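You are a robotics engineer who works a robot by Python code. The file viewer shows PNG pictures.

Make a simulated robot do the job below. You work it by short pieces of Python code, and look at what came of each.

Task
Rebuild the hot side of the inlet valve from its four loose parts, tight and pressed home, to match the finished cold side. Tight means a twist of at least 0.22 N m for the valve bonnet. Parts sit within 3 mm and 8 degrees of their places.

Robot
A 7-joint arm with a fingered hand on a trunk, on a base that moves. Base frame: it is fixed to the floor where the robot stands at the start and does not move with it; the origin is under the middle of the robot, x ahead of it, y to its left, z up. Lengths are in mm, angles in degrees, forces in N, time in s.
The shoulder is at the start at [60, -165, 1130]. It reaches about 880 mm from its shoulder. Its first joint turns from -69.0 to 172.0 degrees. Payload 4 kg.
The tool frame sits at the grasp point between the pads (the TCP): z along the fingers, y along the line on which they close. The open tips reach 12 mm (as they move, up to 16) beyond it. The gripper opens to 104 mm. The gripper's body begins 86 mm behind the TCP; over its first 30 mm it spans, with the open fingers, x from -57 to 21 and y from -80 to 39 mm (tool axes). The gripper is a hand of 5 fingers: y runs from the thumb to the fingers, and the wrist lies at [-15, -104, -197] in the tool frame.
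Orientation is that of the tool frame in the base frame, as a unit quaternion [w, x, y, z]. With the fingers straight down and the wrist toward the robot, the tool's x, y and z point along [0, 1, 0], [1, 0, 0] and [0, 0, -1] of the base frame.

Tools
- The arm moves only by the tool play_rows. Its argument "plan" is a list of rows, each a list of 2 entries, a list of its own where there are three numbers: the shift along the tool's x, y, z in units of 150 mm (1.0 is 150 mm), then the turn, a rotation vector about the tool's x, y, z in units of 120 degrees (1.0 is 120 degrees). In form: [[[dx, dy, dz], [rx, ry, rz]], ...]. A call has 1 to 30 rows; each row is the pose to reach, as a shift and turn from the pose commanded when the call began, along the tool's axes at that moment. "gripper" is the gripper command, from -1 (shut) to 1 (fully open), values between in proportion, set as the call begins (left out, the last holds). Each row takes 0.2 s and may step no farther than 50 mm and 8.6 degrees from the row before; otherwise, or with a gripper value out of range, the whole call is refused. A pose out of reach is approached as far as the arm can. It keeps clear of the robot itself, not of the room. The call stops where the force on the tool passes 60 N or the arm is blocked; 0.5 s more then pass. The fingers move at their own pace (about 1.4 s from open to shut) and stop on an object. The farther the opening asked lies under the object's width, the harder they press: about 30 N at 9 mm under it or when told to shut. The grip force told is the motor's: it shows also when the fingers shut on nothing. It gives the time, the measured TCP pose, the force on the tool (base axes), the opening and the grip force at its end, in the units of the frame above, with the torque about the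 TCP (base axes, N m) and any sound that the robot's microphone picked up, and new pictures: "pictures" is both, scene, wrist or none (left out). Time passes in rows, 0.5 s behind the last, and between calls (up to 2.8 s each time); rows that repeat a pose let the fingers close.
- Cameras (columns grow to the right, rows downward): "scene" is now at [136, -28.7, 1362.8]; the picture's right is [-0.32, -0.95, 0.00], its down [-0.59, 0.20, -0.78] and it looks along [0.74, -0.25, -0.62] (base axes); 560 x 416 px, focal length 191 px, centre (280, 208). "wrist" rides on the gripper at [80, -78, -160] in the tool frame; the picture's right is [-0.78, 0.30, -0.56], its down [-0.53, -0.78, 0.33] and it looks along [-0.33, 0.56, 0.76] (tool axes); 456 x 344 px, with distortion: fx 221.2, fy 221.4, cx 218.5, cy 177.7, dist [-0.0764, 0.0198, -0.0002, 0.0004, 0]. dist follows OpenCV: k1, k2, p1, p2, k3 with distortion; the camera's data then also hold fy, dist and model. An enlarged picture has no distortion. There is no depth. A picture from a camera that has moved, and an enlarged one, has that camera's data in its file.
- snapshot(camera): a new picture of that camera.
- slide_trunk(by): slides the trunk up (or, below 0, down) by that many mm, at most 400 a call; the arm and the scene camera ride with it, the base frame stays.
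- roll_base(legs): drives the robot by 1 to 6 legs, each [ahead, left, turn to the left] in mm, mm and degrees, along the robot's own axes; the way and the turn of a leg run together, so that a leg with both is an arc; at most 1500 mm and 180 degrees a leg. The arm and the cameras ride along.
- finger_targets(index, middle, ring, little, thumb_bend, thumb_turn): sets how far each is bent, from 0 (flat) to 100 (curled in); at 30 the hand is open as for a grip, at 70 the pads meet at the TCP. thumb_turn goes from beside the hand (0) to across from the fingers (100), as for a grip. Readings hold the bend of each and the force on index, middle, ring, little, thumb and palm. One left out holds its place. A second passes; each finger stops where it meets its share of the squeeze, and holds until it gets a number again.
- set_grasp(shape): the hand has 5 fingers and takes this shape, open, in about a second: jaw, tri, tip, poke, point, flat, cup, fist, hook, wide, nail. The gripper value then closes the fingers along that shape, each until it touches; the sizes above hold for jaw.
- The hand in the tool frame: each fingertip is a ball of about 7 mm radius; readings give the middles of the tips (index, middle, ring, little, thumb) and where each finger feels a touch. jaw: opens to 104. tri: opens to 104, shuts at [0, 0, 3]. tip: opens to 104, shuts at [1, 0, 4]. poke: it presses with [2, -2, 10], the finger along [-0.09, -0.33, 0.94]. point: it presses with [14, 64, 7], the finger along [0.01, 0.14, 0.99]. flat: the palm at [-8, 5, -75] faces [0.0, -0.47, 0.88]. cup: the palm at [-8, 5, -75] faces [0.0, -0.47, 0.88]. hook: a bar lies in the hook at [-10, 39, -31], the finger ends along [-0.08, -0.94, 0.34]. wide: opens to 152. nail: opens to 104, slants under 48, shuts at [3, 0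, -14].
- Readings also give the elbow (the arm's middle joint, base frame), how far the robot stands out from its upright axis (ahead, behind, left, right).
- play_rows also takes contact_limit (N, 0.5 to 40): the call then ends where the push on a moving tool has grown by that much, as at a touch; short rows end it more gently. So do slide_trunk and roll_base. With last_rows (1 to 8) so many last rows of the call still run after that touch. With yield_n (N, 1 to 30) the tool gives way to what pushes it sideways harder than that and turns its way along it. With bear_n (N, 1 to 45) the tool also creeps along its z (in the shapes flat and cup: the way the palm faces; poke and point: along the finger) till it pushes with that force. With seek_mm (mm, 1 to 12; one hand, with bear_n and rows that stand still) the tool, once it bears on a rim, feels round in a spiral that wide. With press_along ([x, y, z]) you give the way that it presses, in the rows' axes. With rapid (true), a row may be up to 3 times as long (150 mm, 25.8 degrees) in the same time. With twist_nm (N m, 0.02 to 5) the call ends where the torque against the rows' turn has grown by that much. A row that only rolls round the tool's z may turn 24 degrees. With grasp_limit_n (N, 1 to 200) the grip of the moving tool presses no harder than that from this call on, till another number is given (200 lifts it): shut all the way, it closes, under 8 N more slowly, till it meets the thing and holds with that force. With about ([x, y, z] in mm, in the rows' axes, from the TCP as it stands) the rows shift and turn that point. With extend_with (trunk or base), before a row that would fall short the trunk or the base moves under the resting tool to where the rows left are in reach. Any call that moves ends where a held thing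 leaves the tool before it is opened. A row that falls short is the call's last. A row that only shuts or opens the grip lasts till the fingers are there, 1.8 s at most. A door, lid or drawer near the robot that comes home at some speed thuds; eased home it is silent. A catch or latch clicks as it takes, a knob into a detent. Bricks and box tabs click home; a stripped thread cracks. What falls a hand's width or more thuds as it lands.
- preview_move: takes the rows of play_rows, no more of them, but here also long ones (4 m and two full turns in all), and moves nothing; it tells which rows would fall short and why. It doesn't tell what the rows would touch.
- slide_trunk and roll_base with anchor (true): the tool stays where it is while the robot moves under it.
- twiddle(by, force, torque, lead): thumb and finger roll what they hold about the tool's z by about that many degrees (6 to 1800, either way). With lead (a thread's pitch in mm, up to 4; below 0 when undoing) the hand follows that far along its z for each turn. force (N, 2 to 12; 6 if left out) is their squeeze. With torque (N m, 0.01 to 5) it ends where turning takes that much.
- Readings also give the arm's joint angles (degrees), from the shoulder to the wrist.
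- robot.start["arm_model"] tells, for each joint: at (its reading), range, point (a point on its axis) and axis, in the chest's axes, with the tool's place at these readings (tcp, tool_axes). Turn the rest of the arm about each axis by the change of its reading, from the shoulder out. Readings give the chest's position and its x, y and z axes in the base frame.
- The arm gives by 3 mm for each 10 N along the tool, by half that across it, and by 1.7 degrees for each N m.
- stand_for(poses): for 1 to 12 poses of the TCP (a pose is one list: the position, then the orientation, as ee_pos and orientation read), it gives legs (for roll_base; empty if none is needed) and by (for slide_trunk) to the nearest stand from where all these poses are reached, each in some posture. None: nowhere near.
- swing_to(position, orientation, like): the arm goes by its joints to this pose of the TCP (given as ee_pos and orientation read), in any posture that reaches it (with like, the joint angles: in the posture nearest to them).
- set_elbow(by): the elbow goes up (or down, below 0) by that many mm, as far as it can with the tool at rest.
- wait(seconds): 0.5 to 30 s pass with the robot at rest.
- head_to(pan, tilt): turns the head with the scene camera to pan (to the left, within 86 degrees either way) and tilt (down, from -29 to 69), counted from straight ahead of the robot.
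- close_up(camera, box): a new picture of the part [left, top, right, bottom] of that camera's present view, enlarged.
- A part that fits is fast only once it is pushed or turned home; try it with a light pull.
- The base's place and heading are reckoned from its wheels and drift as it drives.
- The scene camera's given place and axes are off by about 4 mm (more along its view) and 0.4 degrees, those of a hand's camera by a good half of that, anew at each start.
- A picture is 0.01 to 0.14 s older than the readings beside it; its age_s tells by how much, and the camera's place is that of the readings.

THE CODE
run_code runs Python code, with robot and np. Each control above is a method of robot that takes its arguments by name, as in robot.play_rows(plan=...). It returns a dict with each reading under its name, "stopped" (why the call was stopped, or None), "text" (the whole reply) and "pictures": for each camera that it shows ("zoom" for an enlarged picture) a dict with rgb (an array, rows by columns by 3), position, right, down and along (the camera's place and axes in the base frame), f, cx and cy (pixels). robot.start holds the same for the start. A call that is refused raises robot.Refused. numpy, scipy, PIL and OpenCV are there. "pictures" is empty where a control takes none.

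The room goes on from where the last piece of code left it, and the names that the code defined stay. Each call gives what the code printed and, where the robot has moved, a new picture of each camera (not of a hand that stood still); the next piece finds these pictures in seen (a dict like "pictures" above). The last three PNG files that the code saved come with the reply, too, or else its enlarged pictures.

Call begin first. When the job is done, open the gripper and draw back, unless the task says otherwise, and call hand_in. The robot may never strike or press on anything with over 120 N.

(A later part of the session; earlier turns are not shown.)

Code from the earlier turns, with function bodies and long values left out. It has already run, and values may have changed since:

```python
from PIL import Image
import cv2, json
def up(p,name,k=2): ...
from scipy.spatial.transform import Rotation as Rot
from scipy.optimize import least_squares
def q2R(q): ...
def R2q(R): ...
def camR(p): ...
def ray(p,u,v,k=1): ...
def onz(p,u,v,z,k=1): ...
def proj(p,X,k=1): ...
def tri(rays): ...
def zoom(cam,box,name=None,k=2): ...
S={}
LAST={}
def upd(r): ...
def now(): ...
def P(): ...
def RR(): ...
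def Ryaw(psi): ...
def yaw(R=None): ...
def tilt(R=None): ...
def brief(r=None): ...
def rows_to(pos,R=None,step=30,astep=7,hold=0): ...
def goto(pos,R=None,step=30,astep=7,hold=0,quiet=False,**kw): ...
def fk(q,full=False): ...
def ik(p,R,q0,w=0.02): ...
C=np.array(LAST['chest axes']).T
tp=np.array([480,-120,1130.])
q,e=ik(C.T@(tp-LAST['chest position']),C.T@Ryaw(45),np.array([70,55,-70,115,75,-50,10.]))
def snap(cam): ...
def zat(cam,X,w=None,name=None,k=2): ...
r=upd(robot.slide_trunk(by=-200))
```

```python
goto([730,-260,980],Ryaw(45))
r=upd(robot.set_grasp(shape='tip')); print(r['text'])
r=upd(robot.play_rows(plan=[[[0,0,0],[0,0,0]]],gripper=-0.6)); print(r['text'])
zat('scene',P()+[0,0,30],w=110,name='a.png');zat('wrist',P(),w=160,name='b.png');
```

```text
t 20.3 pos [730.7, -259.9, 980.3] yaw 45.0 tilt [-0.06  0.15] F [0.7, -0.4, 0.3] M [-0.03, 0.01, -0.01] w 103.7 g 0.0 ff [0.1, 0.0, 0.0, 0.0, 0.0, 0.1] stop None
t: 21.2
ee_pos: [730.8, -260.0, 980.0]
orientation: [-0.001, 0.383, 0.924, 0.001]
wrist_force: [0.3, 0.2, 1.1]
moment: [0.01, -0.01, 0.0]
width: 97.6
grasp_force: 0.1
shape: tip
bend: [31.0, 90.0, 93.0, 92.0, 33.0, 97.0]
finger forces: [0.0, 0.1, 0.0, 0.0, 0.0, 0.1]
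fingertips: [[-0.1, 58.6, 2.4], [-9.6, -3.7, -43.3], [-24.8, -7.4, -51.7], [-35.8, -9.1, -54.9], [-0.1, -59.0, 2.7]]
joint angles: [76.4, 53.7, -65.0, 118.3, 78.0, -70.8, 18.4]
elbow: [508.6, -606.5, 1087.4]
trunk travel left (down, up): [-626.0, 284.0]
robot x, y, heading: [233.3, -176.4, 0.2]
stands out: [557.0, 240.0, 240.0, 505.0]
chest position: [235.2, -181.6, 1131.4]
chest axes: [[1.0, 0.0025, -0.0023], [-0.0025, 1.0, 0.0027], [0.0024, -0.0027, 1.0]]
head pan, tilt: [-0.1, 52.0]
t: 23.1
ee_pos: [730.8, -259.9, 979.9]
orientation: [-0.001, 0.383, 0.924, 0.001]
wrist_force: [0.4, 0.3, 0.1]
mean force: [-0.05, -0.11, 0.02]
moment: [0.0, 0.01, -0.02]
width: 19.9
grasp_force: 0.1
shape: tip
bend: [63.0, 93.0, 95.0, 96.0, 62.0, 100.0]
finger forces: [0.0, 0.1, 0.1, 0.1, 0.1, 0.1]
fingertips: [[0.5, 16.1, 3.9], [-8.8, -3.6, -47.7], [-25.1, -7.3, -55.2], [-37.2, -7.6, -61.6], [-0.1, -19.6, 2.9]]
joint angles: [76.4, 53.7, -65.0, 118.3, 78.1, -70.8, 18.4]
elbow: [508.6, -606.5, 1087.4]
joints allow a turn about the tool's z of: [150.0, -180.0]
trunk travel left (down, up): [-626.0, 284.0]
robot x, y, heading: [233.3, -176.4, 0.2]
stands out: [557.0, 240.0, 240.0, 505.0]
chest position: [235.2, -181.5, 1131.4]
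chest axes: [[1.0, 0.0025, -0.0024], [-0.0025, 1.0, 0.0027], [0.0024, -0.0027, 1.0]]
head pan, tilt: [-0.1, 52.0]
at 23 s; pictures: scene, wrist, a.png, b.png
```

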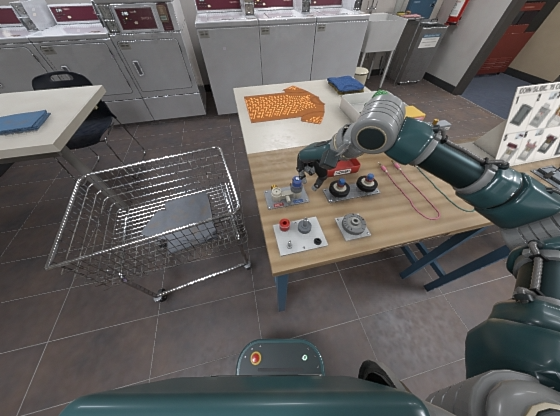

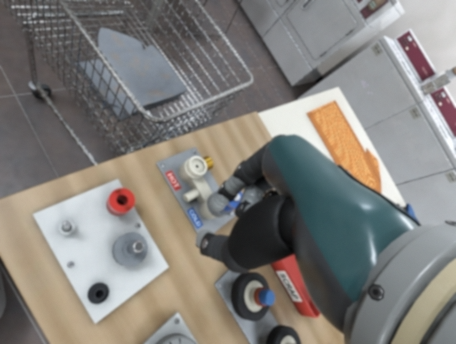

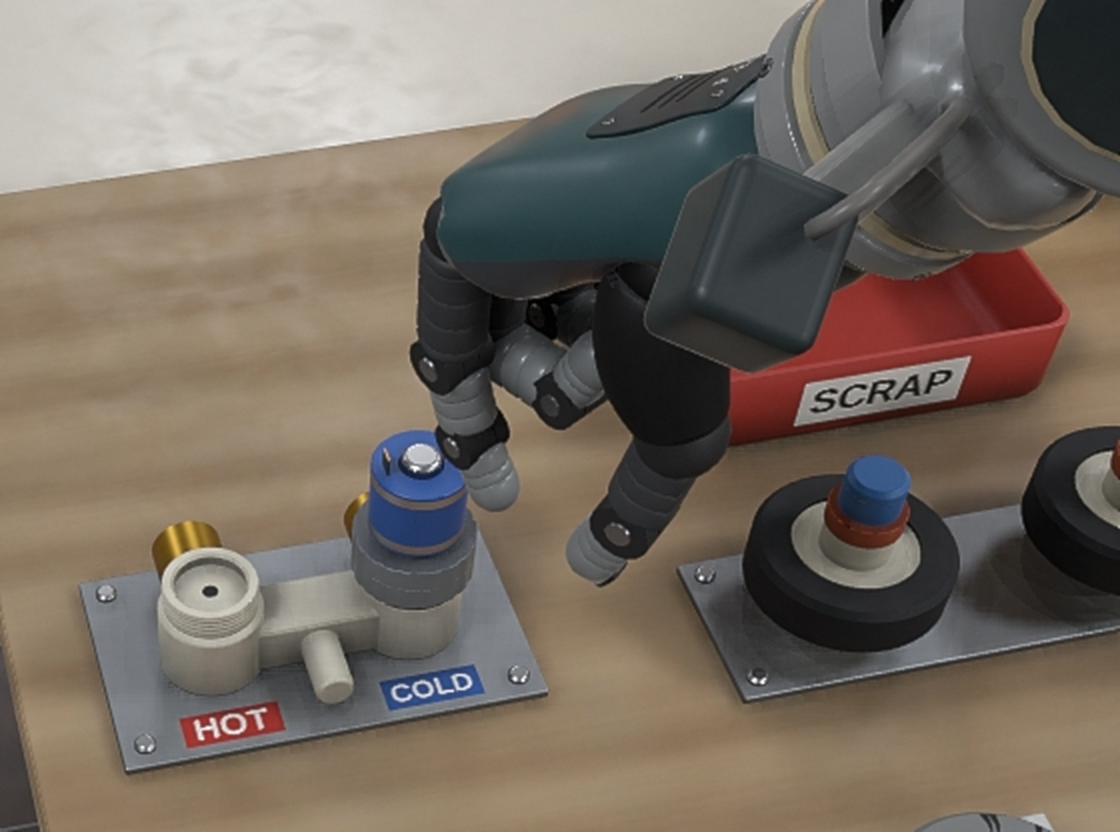

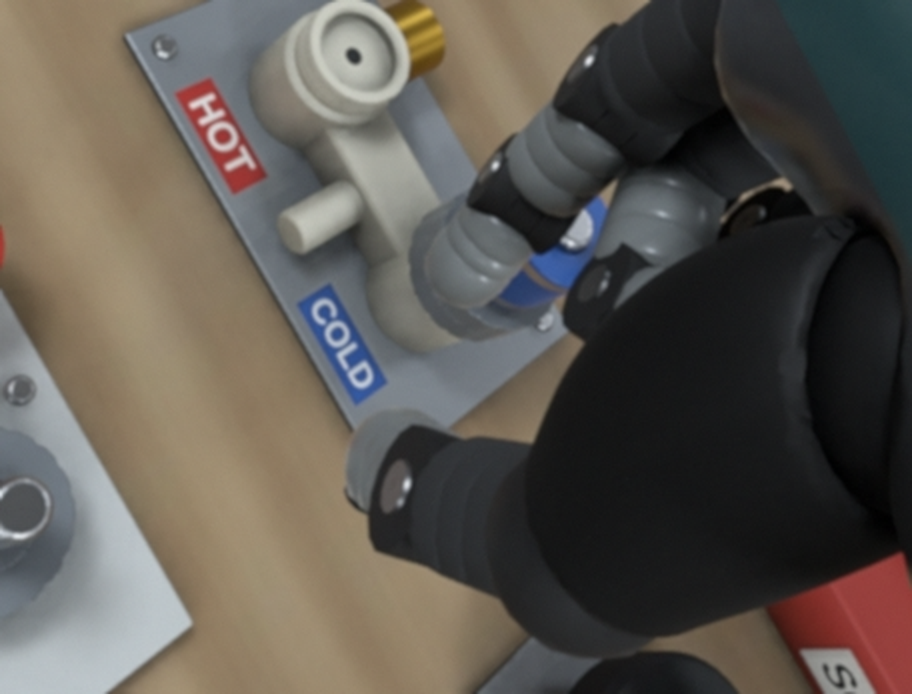

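```python
V={}
def grab(key,cam,X,w=None,name=None):
    p=zat(cam,X,w=w,name=name); p['tcp']=P(); p['Rt']=RR(); p['cam']=cam; p['chest']=np.array(LAST['chest position']); V[key]=p; return p
upd(robot.play_rows(plan=[[[0,0,0],[0,0,0]]],gripper=0.6))
for i,(psi,pos) in enumerate([(90,[830,-185,935]),(45,[840,-195,935]),(-15,[845,-205,935])]):
    goto(np.array(pos),Ryaw(psi),hold=2); now()
    grab('v%d'%i,'wrist',[825,-195,835],w=150,name='abc'[i]+'.png')
```

```text
t 26.3 pos [830.2, -186.5, 933.9] yaw 90.2 tilt [-0.11 -0.23] F [0.0, 0.4, 0.3] M [0.03, 0.03, 0.01] w 85.6 g 0.1 ff [0.2, 0.1, 0.0, 0.0, 0.1, 0.1] stop None
t 28.6 pos [839.2, -193.8, 935.3] yaw 45.0 tilt [-0.27  0.24] F [-0.4, -0.5, -0.2] M [-0.01, -0.01, -0.01] w 85.6 g 0.1 ff [0.0, 0.0, 0.1, 0.0, 0.0, 0.0] stop None
t 31.7 pos [844.0, -203.8, 933.7] yaw -15.3 tilt [ 0.23 -0.11] F [-0.3, -0.5, -0.7] M [0.0, -0.03, -0.04] w 85.6 g 0.1 ff [0.1, 0.0, 0.1, 0.0, 0.0, 0.0] stop None
at 32 s; pictures: scene, wrist, a.png, b.png, c.png
```

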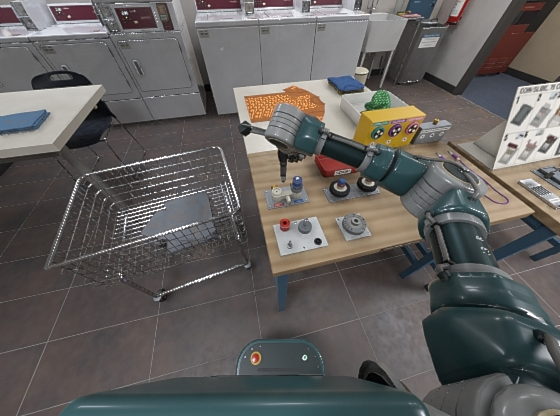

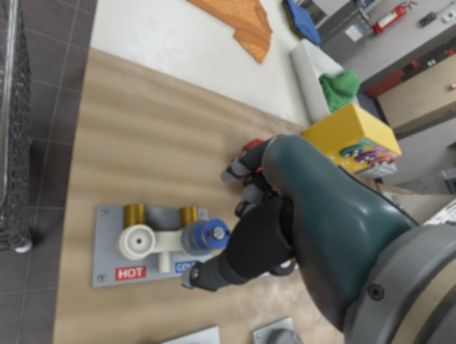

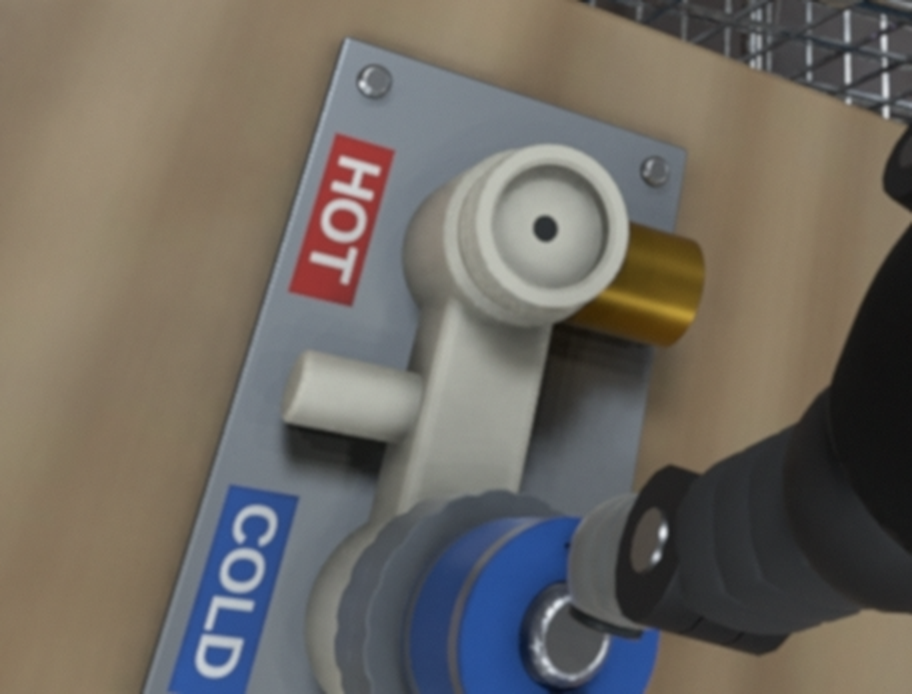

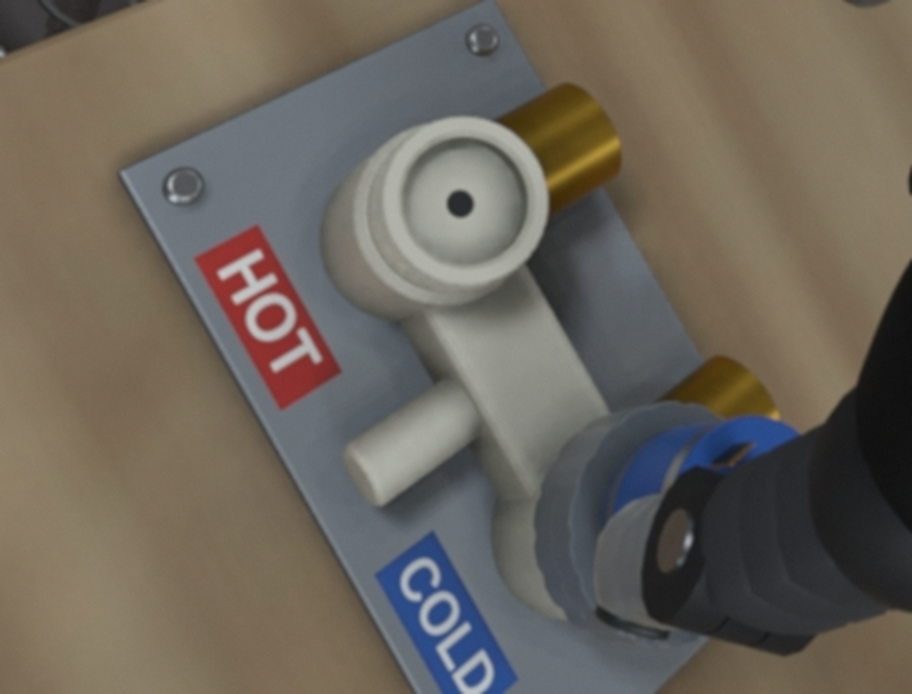

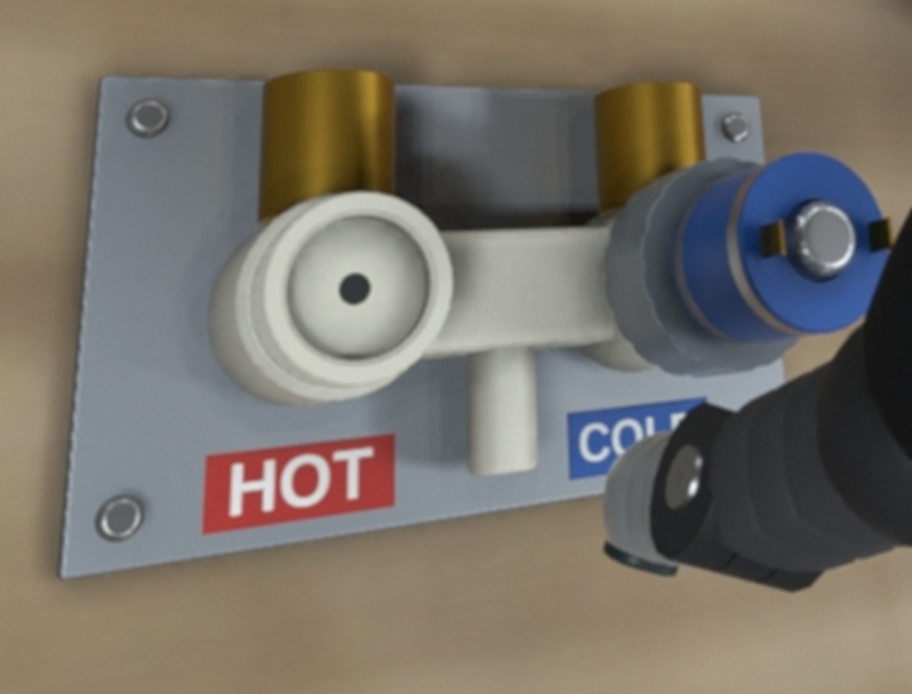

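```python
goto([700,-260,935],Ryaw(-15))
for i,(psi,pos) in enumerate([(-15,[735,-275,925]),(45,[735,-255,925]),(90,[720,-215,925])]):
    goto(np.array(pos),Ryaw(psi),hold=2); now()
    grab('t%d'%i,'wrist',[665,-240,820],w=190,name='abc'[i]+'.png')
```

```text
t 33.8 pos [700.8, -261.4, 934.7] yaw -15.1 tilt [ 0.23 -0.11] F [-0.4, -0.6, -0.7] M [-0.01, -0.02, 0.03] w 85.6 g 0.0 ff [0.0, 0.1, 0.0, 0.1, 0.0, 0.1] stop None
t 34.7 pos [735.6, -274.6, 924.2] yaw -14.7 tilt [ 0.07 -0.09] F [0.0, 0.2, -0.8] M [0.04, -0.02, 0.01] w 85.6 g 0.1 ff [0.0, 0.0, 0.0, 0.0, 0.0, 0.0] stop None
t 37.8 pos [735.2, -255.4, 925.3] yaw 44.7 tilt [-0.36  0.03] F [0.2, 0.6, 0.6] M [0.02, -0.01, 0.01] w 85.6 g 0.0 ff [0.0, 0.0, 0.0, 0.0, 0.0, 0.1] stop None
t 40.2 pos [719.8, -214.7, 926.3] yaw 90.0 tilt [0.23 0.11] F [-0.8, 0.8, 0.5] M [-0.01, -0.03, -0.02] w 85.6 g 0.0 ff [0.0, 0.0, 0.0, 0.1, 0.0, 0.1] stop None
at 41 s; pictures: scene, wrist, a.png, b.png, c.png
```

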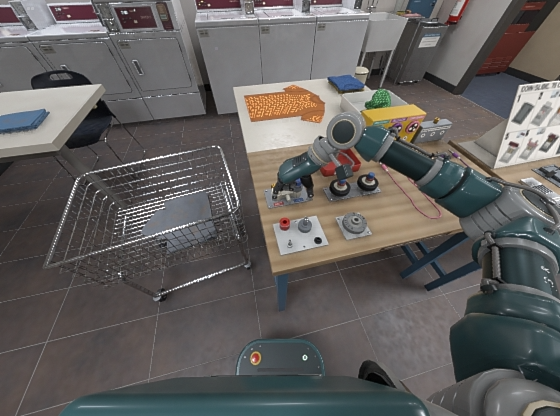

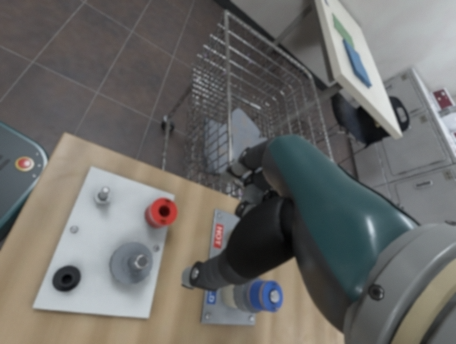

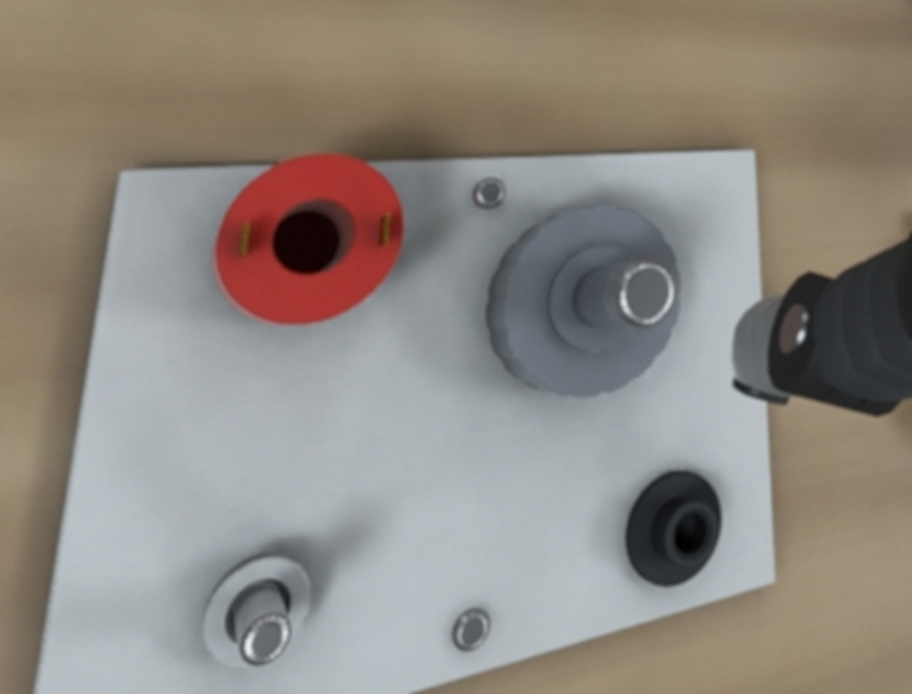

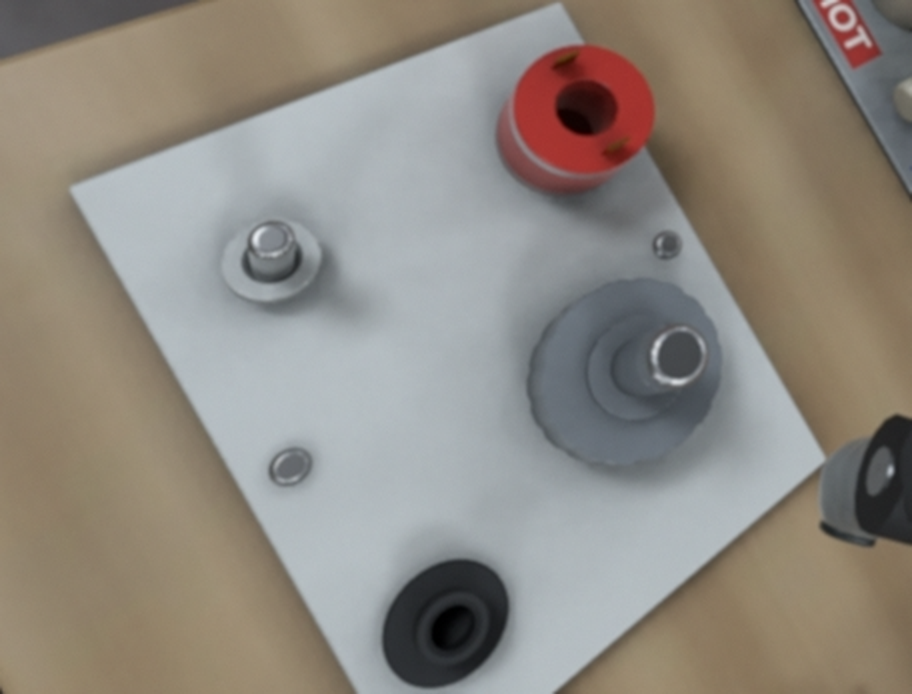

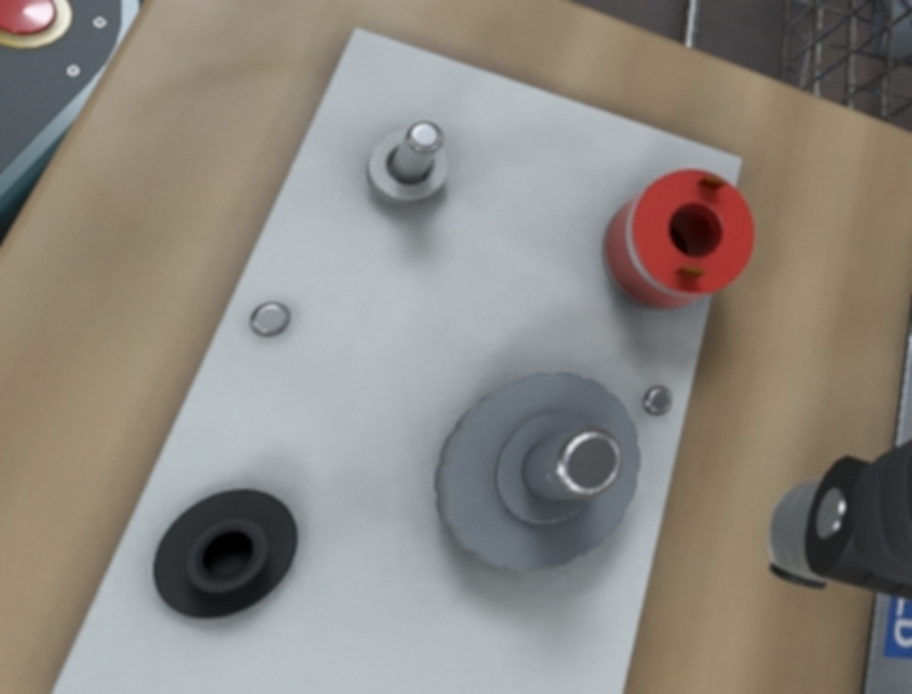

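```python
for k,c in [('h0','scene'),('h1','scene'),('w0','wrist')]:
    V[k]=S[k];V[k]['cam']=c
OBS={
'v0':dict(hole=(545,228),sFL=(375,80),sBL=(656,169),FL=(347,38),BL=(686,151),hBL=(336,134),hTL=(394,150),hTR=(352,306),hBR=(289,292),cBL=(230,485),cTL=(299,496),coldtop=(571,641)),
'v1':dict(hole=(460,203),sFL=(183,185),sBL=(483,38),FL=(120,174),hBL=(195,258),hTL=(259,226),hTR=(341,372),hBR=(281,410),cBL=(375,574),cTL=(434,531)),
'v2':dict(hole=(354,288),sFL=(121,517),sBL=(149,116),sBR=(737,126),FL=(61,577),BL=(103,77),hBL=(203,534),hTL=(206,455),hTR=(395,433),hBR=(394,506),cBL=(570,479),cTL=(568,412),coldtop=(826,237)),
'h0':dict(hole=(441,174),sFL=(378,319),sBL=(339,156),sFR=(738,245),FL=(361,347),BL=(314,145),hBL=(418,323),hTL=(412,290),hTR=(506,275),hBR=(513,307),cBL=(612,283),cTL=(605,252),coldtop=(642,60),tsB=(624,491),tsF=(702,751),bontop=(720,483),pltop=(567,702),coil=(519,508),dia=(836,677),tBL=(407,519),tBR=(823,428),tFR=(931,727)),
'h1':dict(hole=(435,179),sFL=(370,331),sBL=(331,181),sFR=(743,262),FL=(352,359),BL=(304,173),hBL=(410,336),hTL=(404,306),hTR=(503,291),hBR=(509,320),cBL=(611,298),cTL=(604,270),coldtop=(646,45),tsB=(627,493),tsF=(714,747),bontop=(734,460),pltop=(570,684),coil=(517,496),dia=(857,667),tBL=(398,520),tBR=(835,433),tFR=(959,722)),
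't0':dict(tsB=(489,191),tsF=(471,629),bontop=(646,293),pltop=(265,639),coil=(313,236),dia=(690,532),tBL=(121,171),tBR=(754,150),tFR=(775,581)),
't1':dict(tsB=(667,244),tsF=(290,466),bontop=(678,355),pltop=(271,239),coil=(586,108),dia=(453,627),tBL=(561,2),tFL=(70,188),tBR=(826,458)),
't2':dict(tsB=(657,400),tsF=(270,319),bontop=(590,461),pltop=(424,135),coil=(695,229),dia=(227,555),tBL=(741,158),tFL=(356,28)),
'w0':dict(hole=(636,218),sFL=(528,212),sBL=(642,168),sFR=(655,438),sBR=(758,375),coldtop=(747,316),tsB=(435,404),tsF=(215,517),bontop=(425,461),pltop=(208,394),coil=(385,324),dia=(301,602),tFL=(103,369),tBL=(376,261),tBR=(530,535))}
def corr(p,c,e=None):
    R=camR(p);q=dict(p);pos=np.array(p['position'])+R@c[:3];R=R@Rot.from_rotvec(np.radians(c[3:6])).as_matrix()
    if e is not None: pos=pos+e[:3];R=Rot.from_rotvec(np.radians(e[3:6])).as_matrix()@R
    q['position']=pos;q['right'],q['down'],q['along']=R.T;return q
def bundle(OBS,sp=0.3,sr=0.06):
    names=sorted({n for o in OBS.values() for n in o}); keys=list(OBS)
    X0=np.array([tri([ray(V[k],*o[n],2) for k,o in OBS.items() if n in o])[0] for n in names])
    def unpack(x): return dict(wrist=x[:6],scene=x[6:12]),x[12:12+6*len(keys)].reshape(-1,6),x[12+6*len(keys):].reshape(-1,3)
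    def f(x,show=False):
        c,E,X=unpack(x);res=[x[:3]/2.2,x[3:6]/0.25,x[6:9]/4.5,x[9:12]/0.4,(E[:,:3]/sp).ravel(),(E[:,3:]/sr).ravel()]
        for i,k in enumerate(keys):
            p=corr(V[k],c[V[k]['cam']],E[i]);o=OBS[k]
            d=proj(p,X[[names.index(n) for n in o]],2)-np.array(list(o.values()))
            if show: print(k,'rms',np.sqrt((d**2).mean()).round(2),'E',E[i])
            res.append(d.ravel()/1.0)
        return np.concatenate(res)
    s=least_squares(f,np.r_[np.zeros(12+6*len(keys)),X0.ravel()]);f(s.x,True)
    c,E,X=unpack(s.x);cov=np.linalg.inv(s.jac.T@s.jac);sd=np.sqrt(np.diag(cov))
    print(c,sd[:12],sd[-3:])
    return c,dict(zip(keys,E)),dict(zip(names,X))
CAL,EV,W=bundle(OBS)
for n,x in W.items(): print(n,x)
```

```text
v0 rms 0.82 E [-0.03  0.19 -0.29 -0.03 -0.    0.  ]
v1 rms 0.59 E [-0.27  0.06  0.13  0.02  0.05 -0.02]
v2 rms 0.67 E [0.09 0.19 0.06 0.04 0.01 0.06]
h0 rms 0.69 E [ 0.08 -0.02 -0.05 -0.01  0.    0.  ]
h1 rms 0.71 E [-0.09  0.03  0.05  0.02 -0.01 -0.02]
t0 rms 0.46 E [ 0.08 -0.45 -0.13 -0.06 -0.02 -0.03]
t1 rms 0.6 E [-0.2   0.04  0.05 -0.01  0.03 -0.02]
t2 rms 0.63 E [ 0.4  -0.17  0.08 -0.01 -0.07 -0.01]
w0 rms 0.72 E [-0.07  0.14  0.09  0.06 -0.01  0.01]
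{'wrist': array([ 1.37, -0.36,  1.61, -0.23, -0.17,  0.21]), 'scene': array([-1.46,  0.01, -0.64,  0.07,  0.29,  0.52])} [1.19 0.8  1.55 0.1  0.09 0.12 1.65 2.04 1.95 0.15 0.13 0.13] [0.4  0.41 2.3 ]
BL [ 866.47 -120.22  804.85]
FL [ 777.88 -140.24  804.41]
bontop [ 695.51 -260.85  859.47]
cBL [ 802.64 -233.25  805.88]
cTL [ 816.02 -230.51  805.86]
coil [ 699.48 -195.94  834.64]
coldtop [ 845.73 -242.55  887.56]
dia [ 646.27 -298.01  819.24]
hBL [ 786.5  -161.35  805.97]
hBR [ 794.25 -196.04  805.11]
hTL [ 799.75 -158.49  806.26]
hTR [ 807.52 -193.21  805.36]
hole [ 829.05 -169.9   840.76]
pltop [ 631.31 -209.56  839.12]
sBL [ 859.92 -130.3   807.22]
sBR [ 891.11 -265.97  803.91]
sFL [ 787.98 -146.52  807.04]
sFR [ 816.97 -280.84  808.37]
tBL [ 709.27 -157.62  806.42]
tBR [ 742.65 -305.07  806.13]
tFL [ 601.31 -183.11  809.13]
tFR [ 634.02 -329.34  807.06]
tsB [ 717.53 -233.1   808.22]
tsF [ 625.94 -253.78  808.68]
at 41 s; pictures: none, as the robot has not moved
```

```python
GROUPS=[['BL','FL','cBL','cTL','hBL','hBR','hTL','hTR'],['sBL','sBR','sFL','sFR'],['tBL','tBR','tFL','tFR'],['tsB','tsF']]
def bundle(OBS,sp=0.3,sr=0.06,fixz={}):
    names=sorted({n for o in OBS.values() for n in o}); keys=list(OBS)
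    X0=np.array([tri([ray(V[k],*o[n],2) for k,o in OBS.items() if n in o])[0] for n in names])
    def unpack(x): return dict(wrist=x[:6],scene=x[6:12]),x[12:12+6*len(keys)].reshape(-1,6),x[12+6*len(keys):].reshape(-1,3)
    def f(x,show=False):
        c,E,X=unpack(x);res=[x[:3]/2.2,x[3:6]/0.25,x[6:9]/4.5,x[9:12]/0.4,(E[:,:3]/sp).ravel(),(E[:,3:]/sr).ravel()]
        for g in GROUPS:
            z=X[[names.index(n) for n in g],2];res.append((z-z.mean())/0.15)
        for n,z in fixz.items(): res.append([(X[names.index(n),2]-z)/0.3])
        for i,k in enumerate(keys):
            p=corr(V[k],c[V[k]['cam']],E[i]);o=OBS[k]
            d=proj(p,X[[names.index(n) for n in o]],2)-np.array(list(o.values()))
            if show: print(k,'rms',np.sqrt((d**2).mean()).round(2),'E',E[i])
            res.append(d.ravel()/1.0)
        return np.concatenate(res)
    s=least_squares(f,np.r_[np.zeros(12+6*len(keys)),X0.ravel()]);f(s.x,True)
    c,E,X=unpack(s.x);cov=np.linalg.inv(s.jac.T@s.jac);sd=np.sqrt(np.diag(cov))
    print(c,sd[:12],sd[-3:])
    return c,dict(zip(keys,E)),dict(zip(names,X))
CAL,EV,W=bundle(OBS)
for n,x in W.items(): print(n,x)
def cv(k): 
    p=V[k] if isinstance(k,str) else k
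    return corr(p,CAL[p['cam']],EV.get(k) if isinstance(k,str) else None)
def circ(c,r,n=72,R=None):
    a=np.linspace(0,2*np.pi,n,endpoint=False);d=np.stack([np.cos(a),np.sin(a),0*a],1)*r
    return np.array(c)+(d if R is None else d@R.T)
def overlay(k,circles,name,kk=2,pts=[],crop=None,gamma=1.0):
    p=cv(k);im=np.array(Image.fromarray(p['rgb']).resize((p['rgb'].shape[1]*kk,p['rgb'].shape[0]*kk),Image.LANCZOS))
    if gamma!=1: im=(255*(im/255.)**gamma).astype(np.uint8)
    for c in circles:
        for u,v in proj(p,circ(c[0],c[1],48),kk): cv2.circle(im,(int(round(u*16)),int(round(v*16))),14,(0,255,0) if len(c)<3 else c[2],-1,cv2.LINE_AA,4)
    for X in pts:
        u,v=proj(p,X,kk)[0];cv2.drawMarker(im,(int(round(u)),int(round(v))),(255,0,255),cv2.MARKER_CROSS,12,1)
    if crop: im=im[crop[1]:crop[3],crop[0]:crop[2]]
    if name: Image.fromarray(im).save(name)
    return im
goto([800,-330,1000],Ryaw(60))
grab('s_tr1','scene',[690,-228,830],w=50,name='a.png');grab('s_tr2','scene',[640,-255,820],w=56,name='b.png');grab('s_v','scene',[835,-205,845],w=56,name='c.png');
```

```text
v0 rms 0.82 E [-0.04  0.16 -0.24 -0.03 -0.    0.  ]
v1 rms 0.62 E [-0.27  0.05  0.13  0.02  0.05 -0.03]
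v2 rms 0.76 E [0.07 0.19 0.08 0.03 0.01 0.05]
h0 rms 0.78 E [ 0.08 -0.03 -0.06 -0.02  0.01  0.  ]
h1 rms 0.82 E [-0.08  0.03  0.06  0.02 -0.01 -0.02]
t0 rms 0.49 E [ 0.1  -0.46 -0.18 -0.06 -0.02 -0.03]
t1 rms 0.59 E [-0.17  0.07  0.07  0.    0.02 -0.03]
t2 rms 0.62 E [ 0.43 -0.14  0.03 -0.01 -0.08 -0.  ]
w0 rms 0.9 E [-0.11  0.12  0.11  0.06 -0.    0.02]
{'wrist': array([ 1.31, -0.22,  1.49, -0.18, -0.14,  0.2 ]), 'scene': array([-1.02, -0.19, -0.46,  0.06,  0.26,  0.55])} [1.19 0.79 1.55 0.1  0.09 0.12 1.61 1.94 1.94 0.13 0.13 0.13] [0.39 0.4  2.28]
BL [ 866.22 -120.32  805.65]
FL [ 777.76 -140.38  805.54]
bontop [ 695.54 -260.83  859.61]
cBL [ 802.73 -233.29  805.74]
cTL [ 816.12 -230.54  805.73]
coil [ 699.49 -195.95  834.9 ]
coldtop [ 845.73 -242.58  887.69]
dia [ 646.37 -297.98  819.34]
hBL [ 786.58 -161.36  805.76]
hBR [ 794.2  -196.05  805.64]
hTL [ 799.9  -158.47  805.8 ]
hTR [ 807.49 -193.22  805.68]
hole [ 829.03 -169.92  840.97]
pltop [ 631.37 -209.57  839.29]
sBL [ 859.99 -130.29  807.23]
sBR [ 890.02 -264.68  807.14]
sFL [ 787.99 -146.55  807.21]
sFR [ 817.83 -280.93  807.21]
tBL [ 709.23 -157.68  806.88]
tBR [ 742.47 -304.88  806.86]
tFL [ 601.18 -182.42  806.9 ]
tFR [ 634.15 -329.37  806.91]
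tsB [ 717.49 -233.07  808.67]
tsF [ 626.03 -253.76  808.7 ]
t 42.4 pos [800.9, -331.5, 998.7] yaw 60.1 tilt [-0.22  0.06] F [-0.4, 0.3, -0.5] M [-0.02, 0.01, 0.01] w 85.6 g 0.2 ff [0.0, 0.0, 0.0, 0.1, 0.0, 0.1] stop None
at 42 s; pictures: scene, wrist, a.png, b.png, c.png
```

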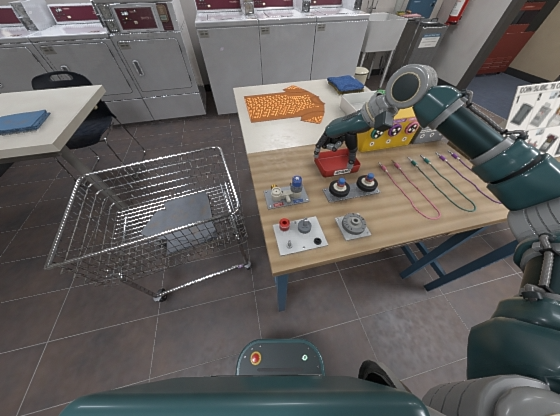

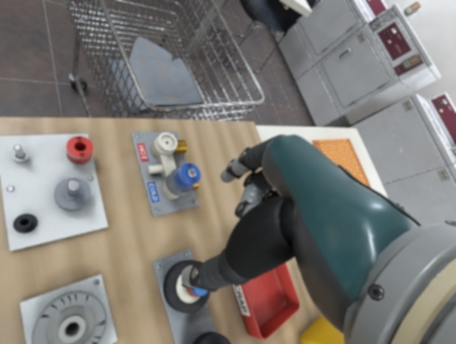

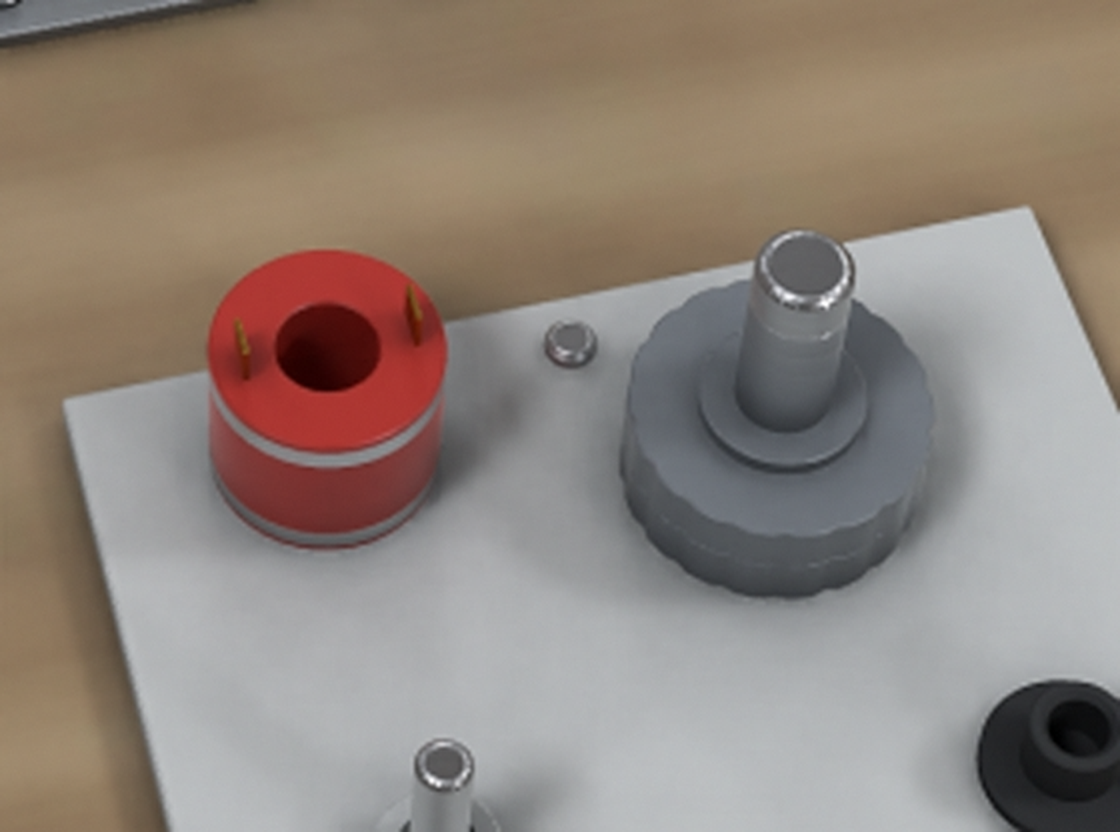

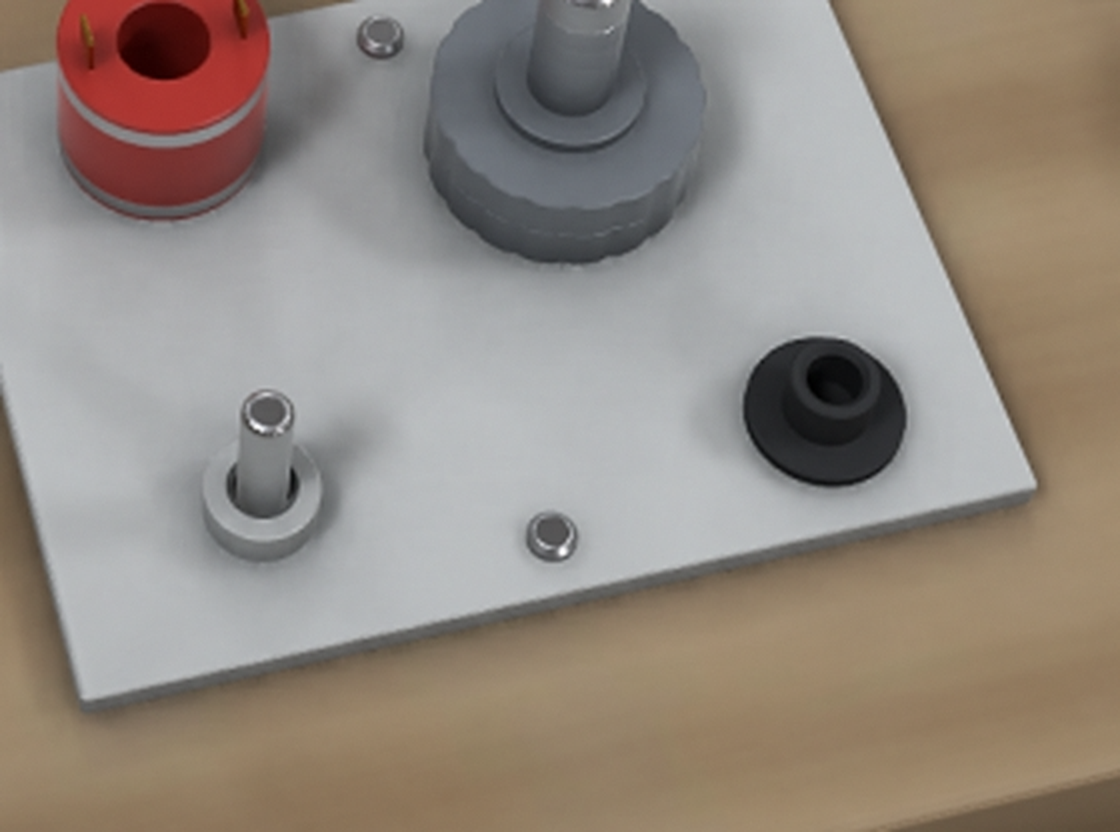

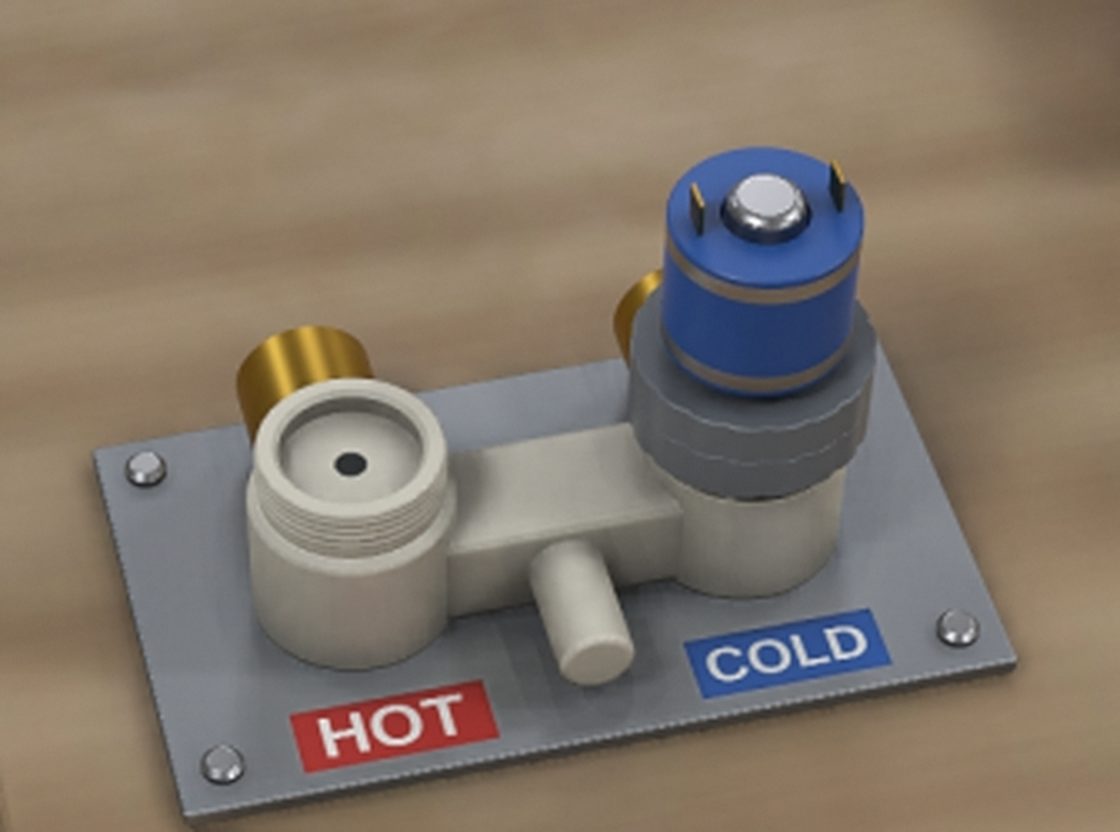

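```python
def fitc(views,xy=None,z=None,r=None,x0=None):
    # views: {key:[pixels]} ; horizontal circle
    x0=np.array(x0 if x0 is not None else [*(xy if xy is not None else (800,-200)),830,12],float)
    fixed=[xy is not None]*2+[z is not None,r is not None]
    if xy is not None:x0[:2]=xy
    if z is not None:x0[2]=z
    if r is not None:x0[3]=r
    fr=[i for i in range(4) if not fixed[i]]
    def f(y):
        x=x0.copy();x[fr]=y
        return [np.linalg.norm(onz(cv(k),u,v,x[2],2)[:2]-x[:2])-x[3] for k,l in views.items() for u,v in l]
    s=least_squares(f,x0[fr]);x=x0.copy();x[fr]=s.x
    return x,round(float(np.sqrt(np.mean(s.fun**2))),2)
H=W['hole'][:2];CD=W['coldtop'][:2]
print('neck top',fitc({'s_v':[(253,456),(350,378),(447,452),(350,523)]},H))
print('seat rim',fitc({'s_v':[(278,452),(350,397),(423,450),(350,503)]},H))
print('shoulder',fitc({'s_v':[(246,500),(457,497),(350,573)]},H))
print('body bottom',fitc({'s_v':[(252,600),(350,668),(445,610)]},H))
print('cold coil top',fitc({'s_v':[(668,215),(765,147),(863,218),(765,286)]},CD))
print('cold coil bot',fitc({'s_v':[(757,396)]},CD,r=16))
print('cold bon top',fitc({'s_v':[(632,345),(877,340),(755,428)]},CD))
print('cold bon bot',fitc({'s_v':[(755,498)]},CD,r=21))
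B=W['bontop'][:2]
print('bon top',fitc({'s_tr1':[(627,408),(934,410),(780,537),(730,284)]},B))
print('bon bot',fitc({'s_tr1':[(780,596)]},B,r=21))
print('bon boss',fitc({'s_tr1':[(700,393),(867,393),(783,464)]},B))
print('tube',fitc({'s_tr1':[(753,270),(855,272),(803,312)]},B))
K=W['coil'][:2]
print('coil top',fitc({'s_tr1':[(208,350),(447,348),(328,250),(328,450)]},K))
print('coil hole',fitc({'s_tr1':[(276,347),(381,347),(328,302),(328,391)]},K))
print('coil bot',fitc({'s_tr1':[(326,548)]},K,r=16))
D=W['dia'][:2]
print('dia disc',fitc({'s_tr2':[(744,408),(907,412),(826,338),(826,481)]},D))
print('dia boss',fitc({'s_tr2':[(792,380),(879,380),(836,418),(836,342)]},D))
print('dia hole',fitc({'s_tr2':[(807,380),(865,380),(836,405),(836,355)]},D))
L=W['pltop'][:2]
print('pl',fitc({'s_tr2':[(242,415),(294,415),(268,438),(268,390)]},L))
print('holder',fitc({'s_tr2':[(203,488),(322,488),(262,540)]},L))
print('holder in',fitc({'s_tr2':[(226,488),(298,488),(262,519)]},L))
```

```text
neck top (array([ 829.03, -169.92,  844.51,   17.4 ]), 0.28)
seat rim (array([ 829.03, -169.92,  824.79,   20.42]), 9.64)
shoulder (array([ 829.03, -169.92,  832.91,   19.  ]), 0.31)
body bottom (array([ 829.03, -169.92,  805.96,   18.28]), 0.38)
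cold coil top (array([ 845.73, -242.58,  884.26,   16.97]), 0.22)
cold coil bot (array([ 845.73, -242.58,  823.28,   16.  ]), 0.0)
cold bon top (array([ 845.73, -242.58,  854.3 ,   21.86]), 0.07)
cold bon bot (array([ 845.73, -242.58,  835.29,   21.  ]), 0.0)
bon top (array([ 695.54, -260.83,  824.26,   21.88]), 0.43)
bon bot (array([ 695.54, -260.83,  806.41,   21.  ]), 0.0)
bon boss (array([ 695.54, -260.83,  828.23,   12.06]), 0.56)
tube (array([ 695.54, -260.83,  814.37,   29.17]), 4.08)
coil top (array([ 699.49, -195.95,  834.39,   16.99]), 0.34)
coil hole (array([ 699.49, -195.95,  834.94,    7.52]), 0.44)
coil bot (array([ 699.49, -195.95,  806.18,   16.  ]), 0.0)
dia disc (array([ 646.37, -297.98,  809.7 ,   12.57]), 0.27)
dia boss (array([ 646.37, -297.98,  819.12,    6.65]), 0.37)
dia hole (array([ 646.37, -297.98, 1343.48,  306.5 ]), 0.0)
pl (array([ 631.37, -209.57,  838.  ,    3.9 ]), 0.33)
holder (array([ 631.37, -209.57,  815.31,    9.09]), 0.34)
holder in (array([ 631.37, -209.57,  815.06,    5.52]), 0.28)
at 42 s; pictures: none, as the robot has not moved
```

```python
def gw(w): return float(np.clip(w/52.0-1,-1,1))
def grip(w=None,g=None,n=1,**kw):
    r=upd(robot.play_rows(plan=[[[0,0,0],[0,0,0]]]*n,gripper=gw(w) if g is None else g,**kw)); brief(r); print('   tips',r['fingertips'][0],r['fingertips'][4]); return r
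def fine(pos,R,n=3,tol=0.35,**kw):
    for i in range(n):
        e=np.array(pos)-P();a=np.degrees(Rot.from_matrix(RR().T@R).magnitude())
        if np.linalg.norm(e)<tol and a<0.3: break
        goto(pos,R,hold=2,quiet=True,**kw)
        if LAST['stopped']: break
    brief()
def extra(r):
    print([l for l in r['text'].split('\n') if not l.split(':')[0] in ('t','ee_pos','orientation','wrist_force','moment','width','grasp_force','shape','finger forces','elbow','trunk travel left (down, up)','robot x, y, heading','stands out','chest position','chest axes','head pan, tilt')])
print('seat rim',fitc({'s_v':[(278,452),(350,397),(423,450),(350,503)]},H,x0=[0,0,844,13]))
print('dia hole',fitc({'s_tr2':[(807,380),(865,380),(836,405),(836,355)]},D,z=819.3))
print('tube',fitc({'s_tr1':[(753,270),(855,272),(803,312)]},B,z=857.5))
grip(30)
goto([D[0],D[1],930],Ryaw(25))
goto([D[0],D[1],860],Ryaw(25),step=15)
fine([D[0],D[1],840],Ryaw(25),step=8)
grab('x1','wrist',P()+[0,0,-15],w=110,name='a.png');grab('x2','scene',P()+[20,0,20],w=100,name='b.png');
```

```text
seat rim (array([ 829.03, -169.92,  844.49,   12.86]), 0.31)
dia hole (array([ 646.37, -297.98,  819.3 ,    4.42]), 0.44)
tube (array([ 695.54, -260.83,  857.5 ,    6.77]), 0.63)
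t 44.1 pos [800.8, -331.0, 998.8] yaw 60.2 tilt [-0.14 -0.08] F [-0.1, -0.4, -0.5] M [-0.02, 0.0, -0.02] w 27.5 g 0.1 ff [0.1, 0.0, 0.0, 0.1, 0.0, 0.0] stop None
   tips [0.3, 21.0, 4.3] [0.1, -21.1, 2.9]
t 45.7 pos [645.5, -297.4, 932.2] yaw 24.7 tilt [0.22 0.13] F [0.0, 1.1, 0.0] M [0.0, 0.0, 0.0] w 27.4 g 0.0 ff [0.0, 0.1, 0.0, 0.0, 0.1, 0.0] stop None
t 47.1 pos [646.8, -297.4, 857.4] yaw 25.2 tilt [-0.03 -0.25] F [-0.1, 0.0, 0.0] M [-0.01, -0.03, 0.0] w 27.4 g 0.0 ff [0.1, 0.1, 0.0, 0.1, 0.0, 0.1] stop None
t 49.5 pos [646.7, -297.5, 841.4] yaw 25.3 tilt [-0.22 -0.13] F [0.2, 0.5, -0.1] M [0.02, -0.03, 0.01] w 27.4 g 0.1 ff [0.0, 0.1, 0.0, 0.1, 0.0, 0.0] stop None
at 50 s; pictures: scene, wrist, a.png, b.png
```

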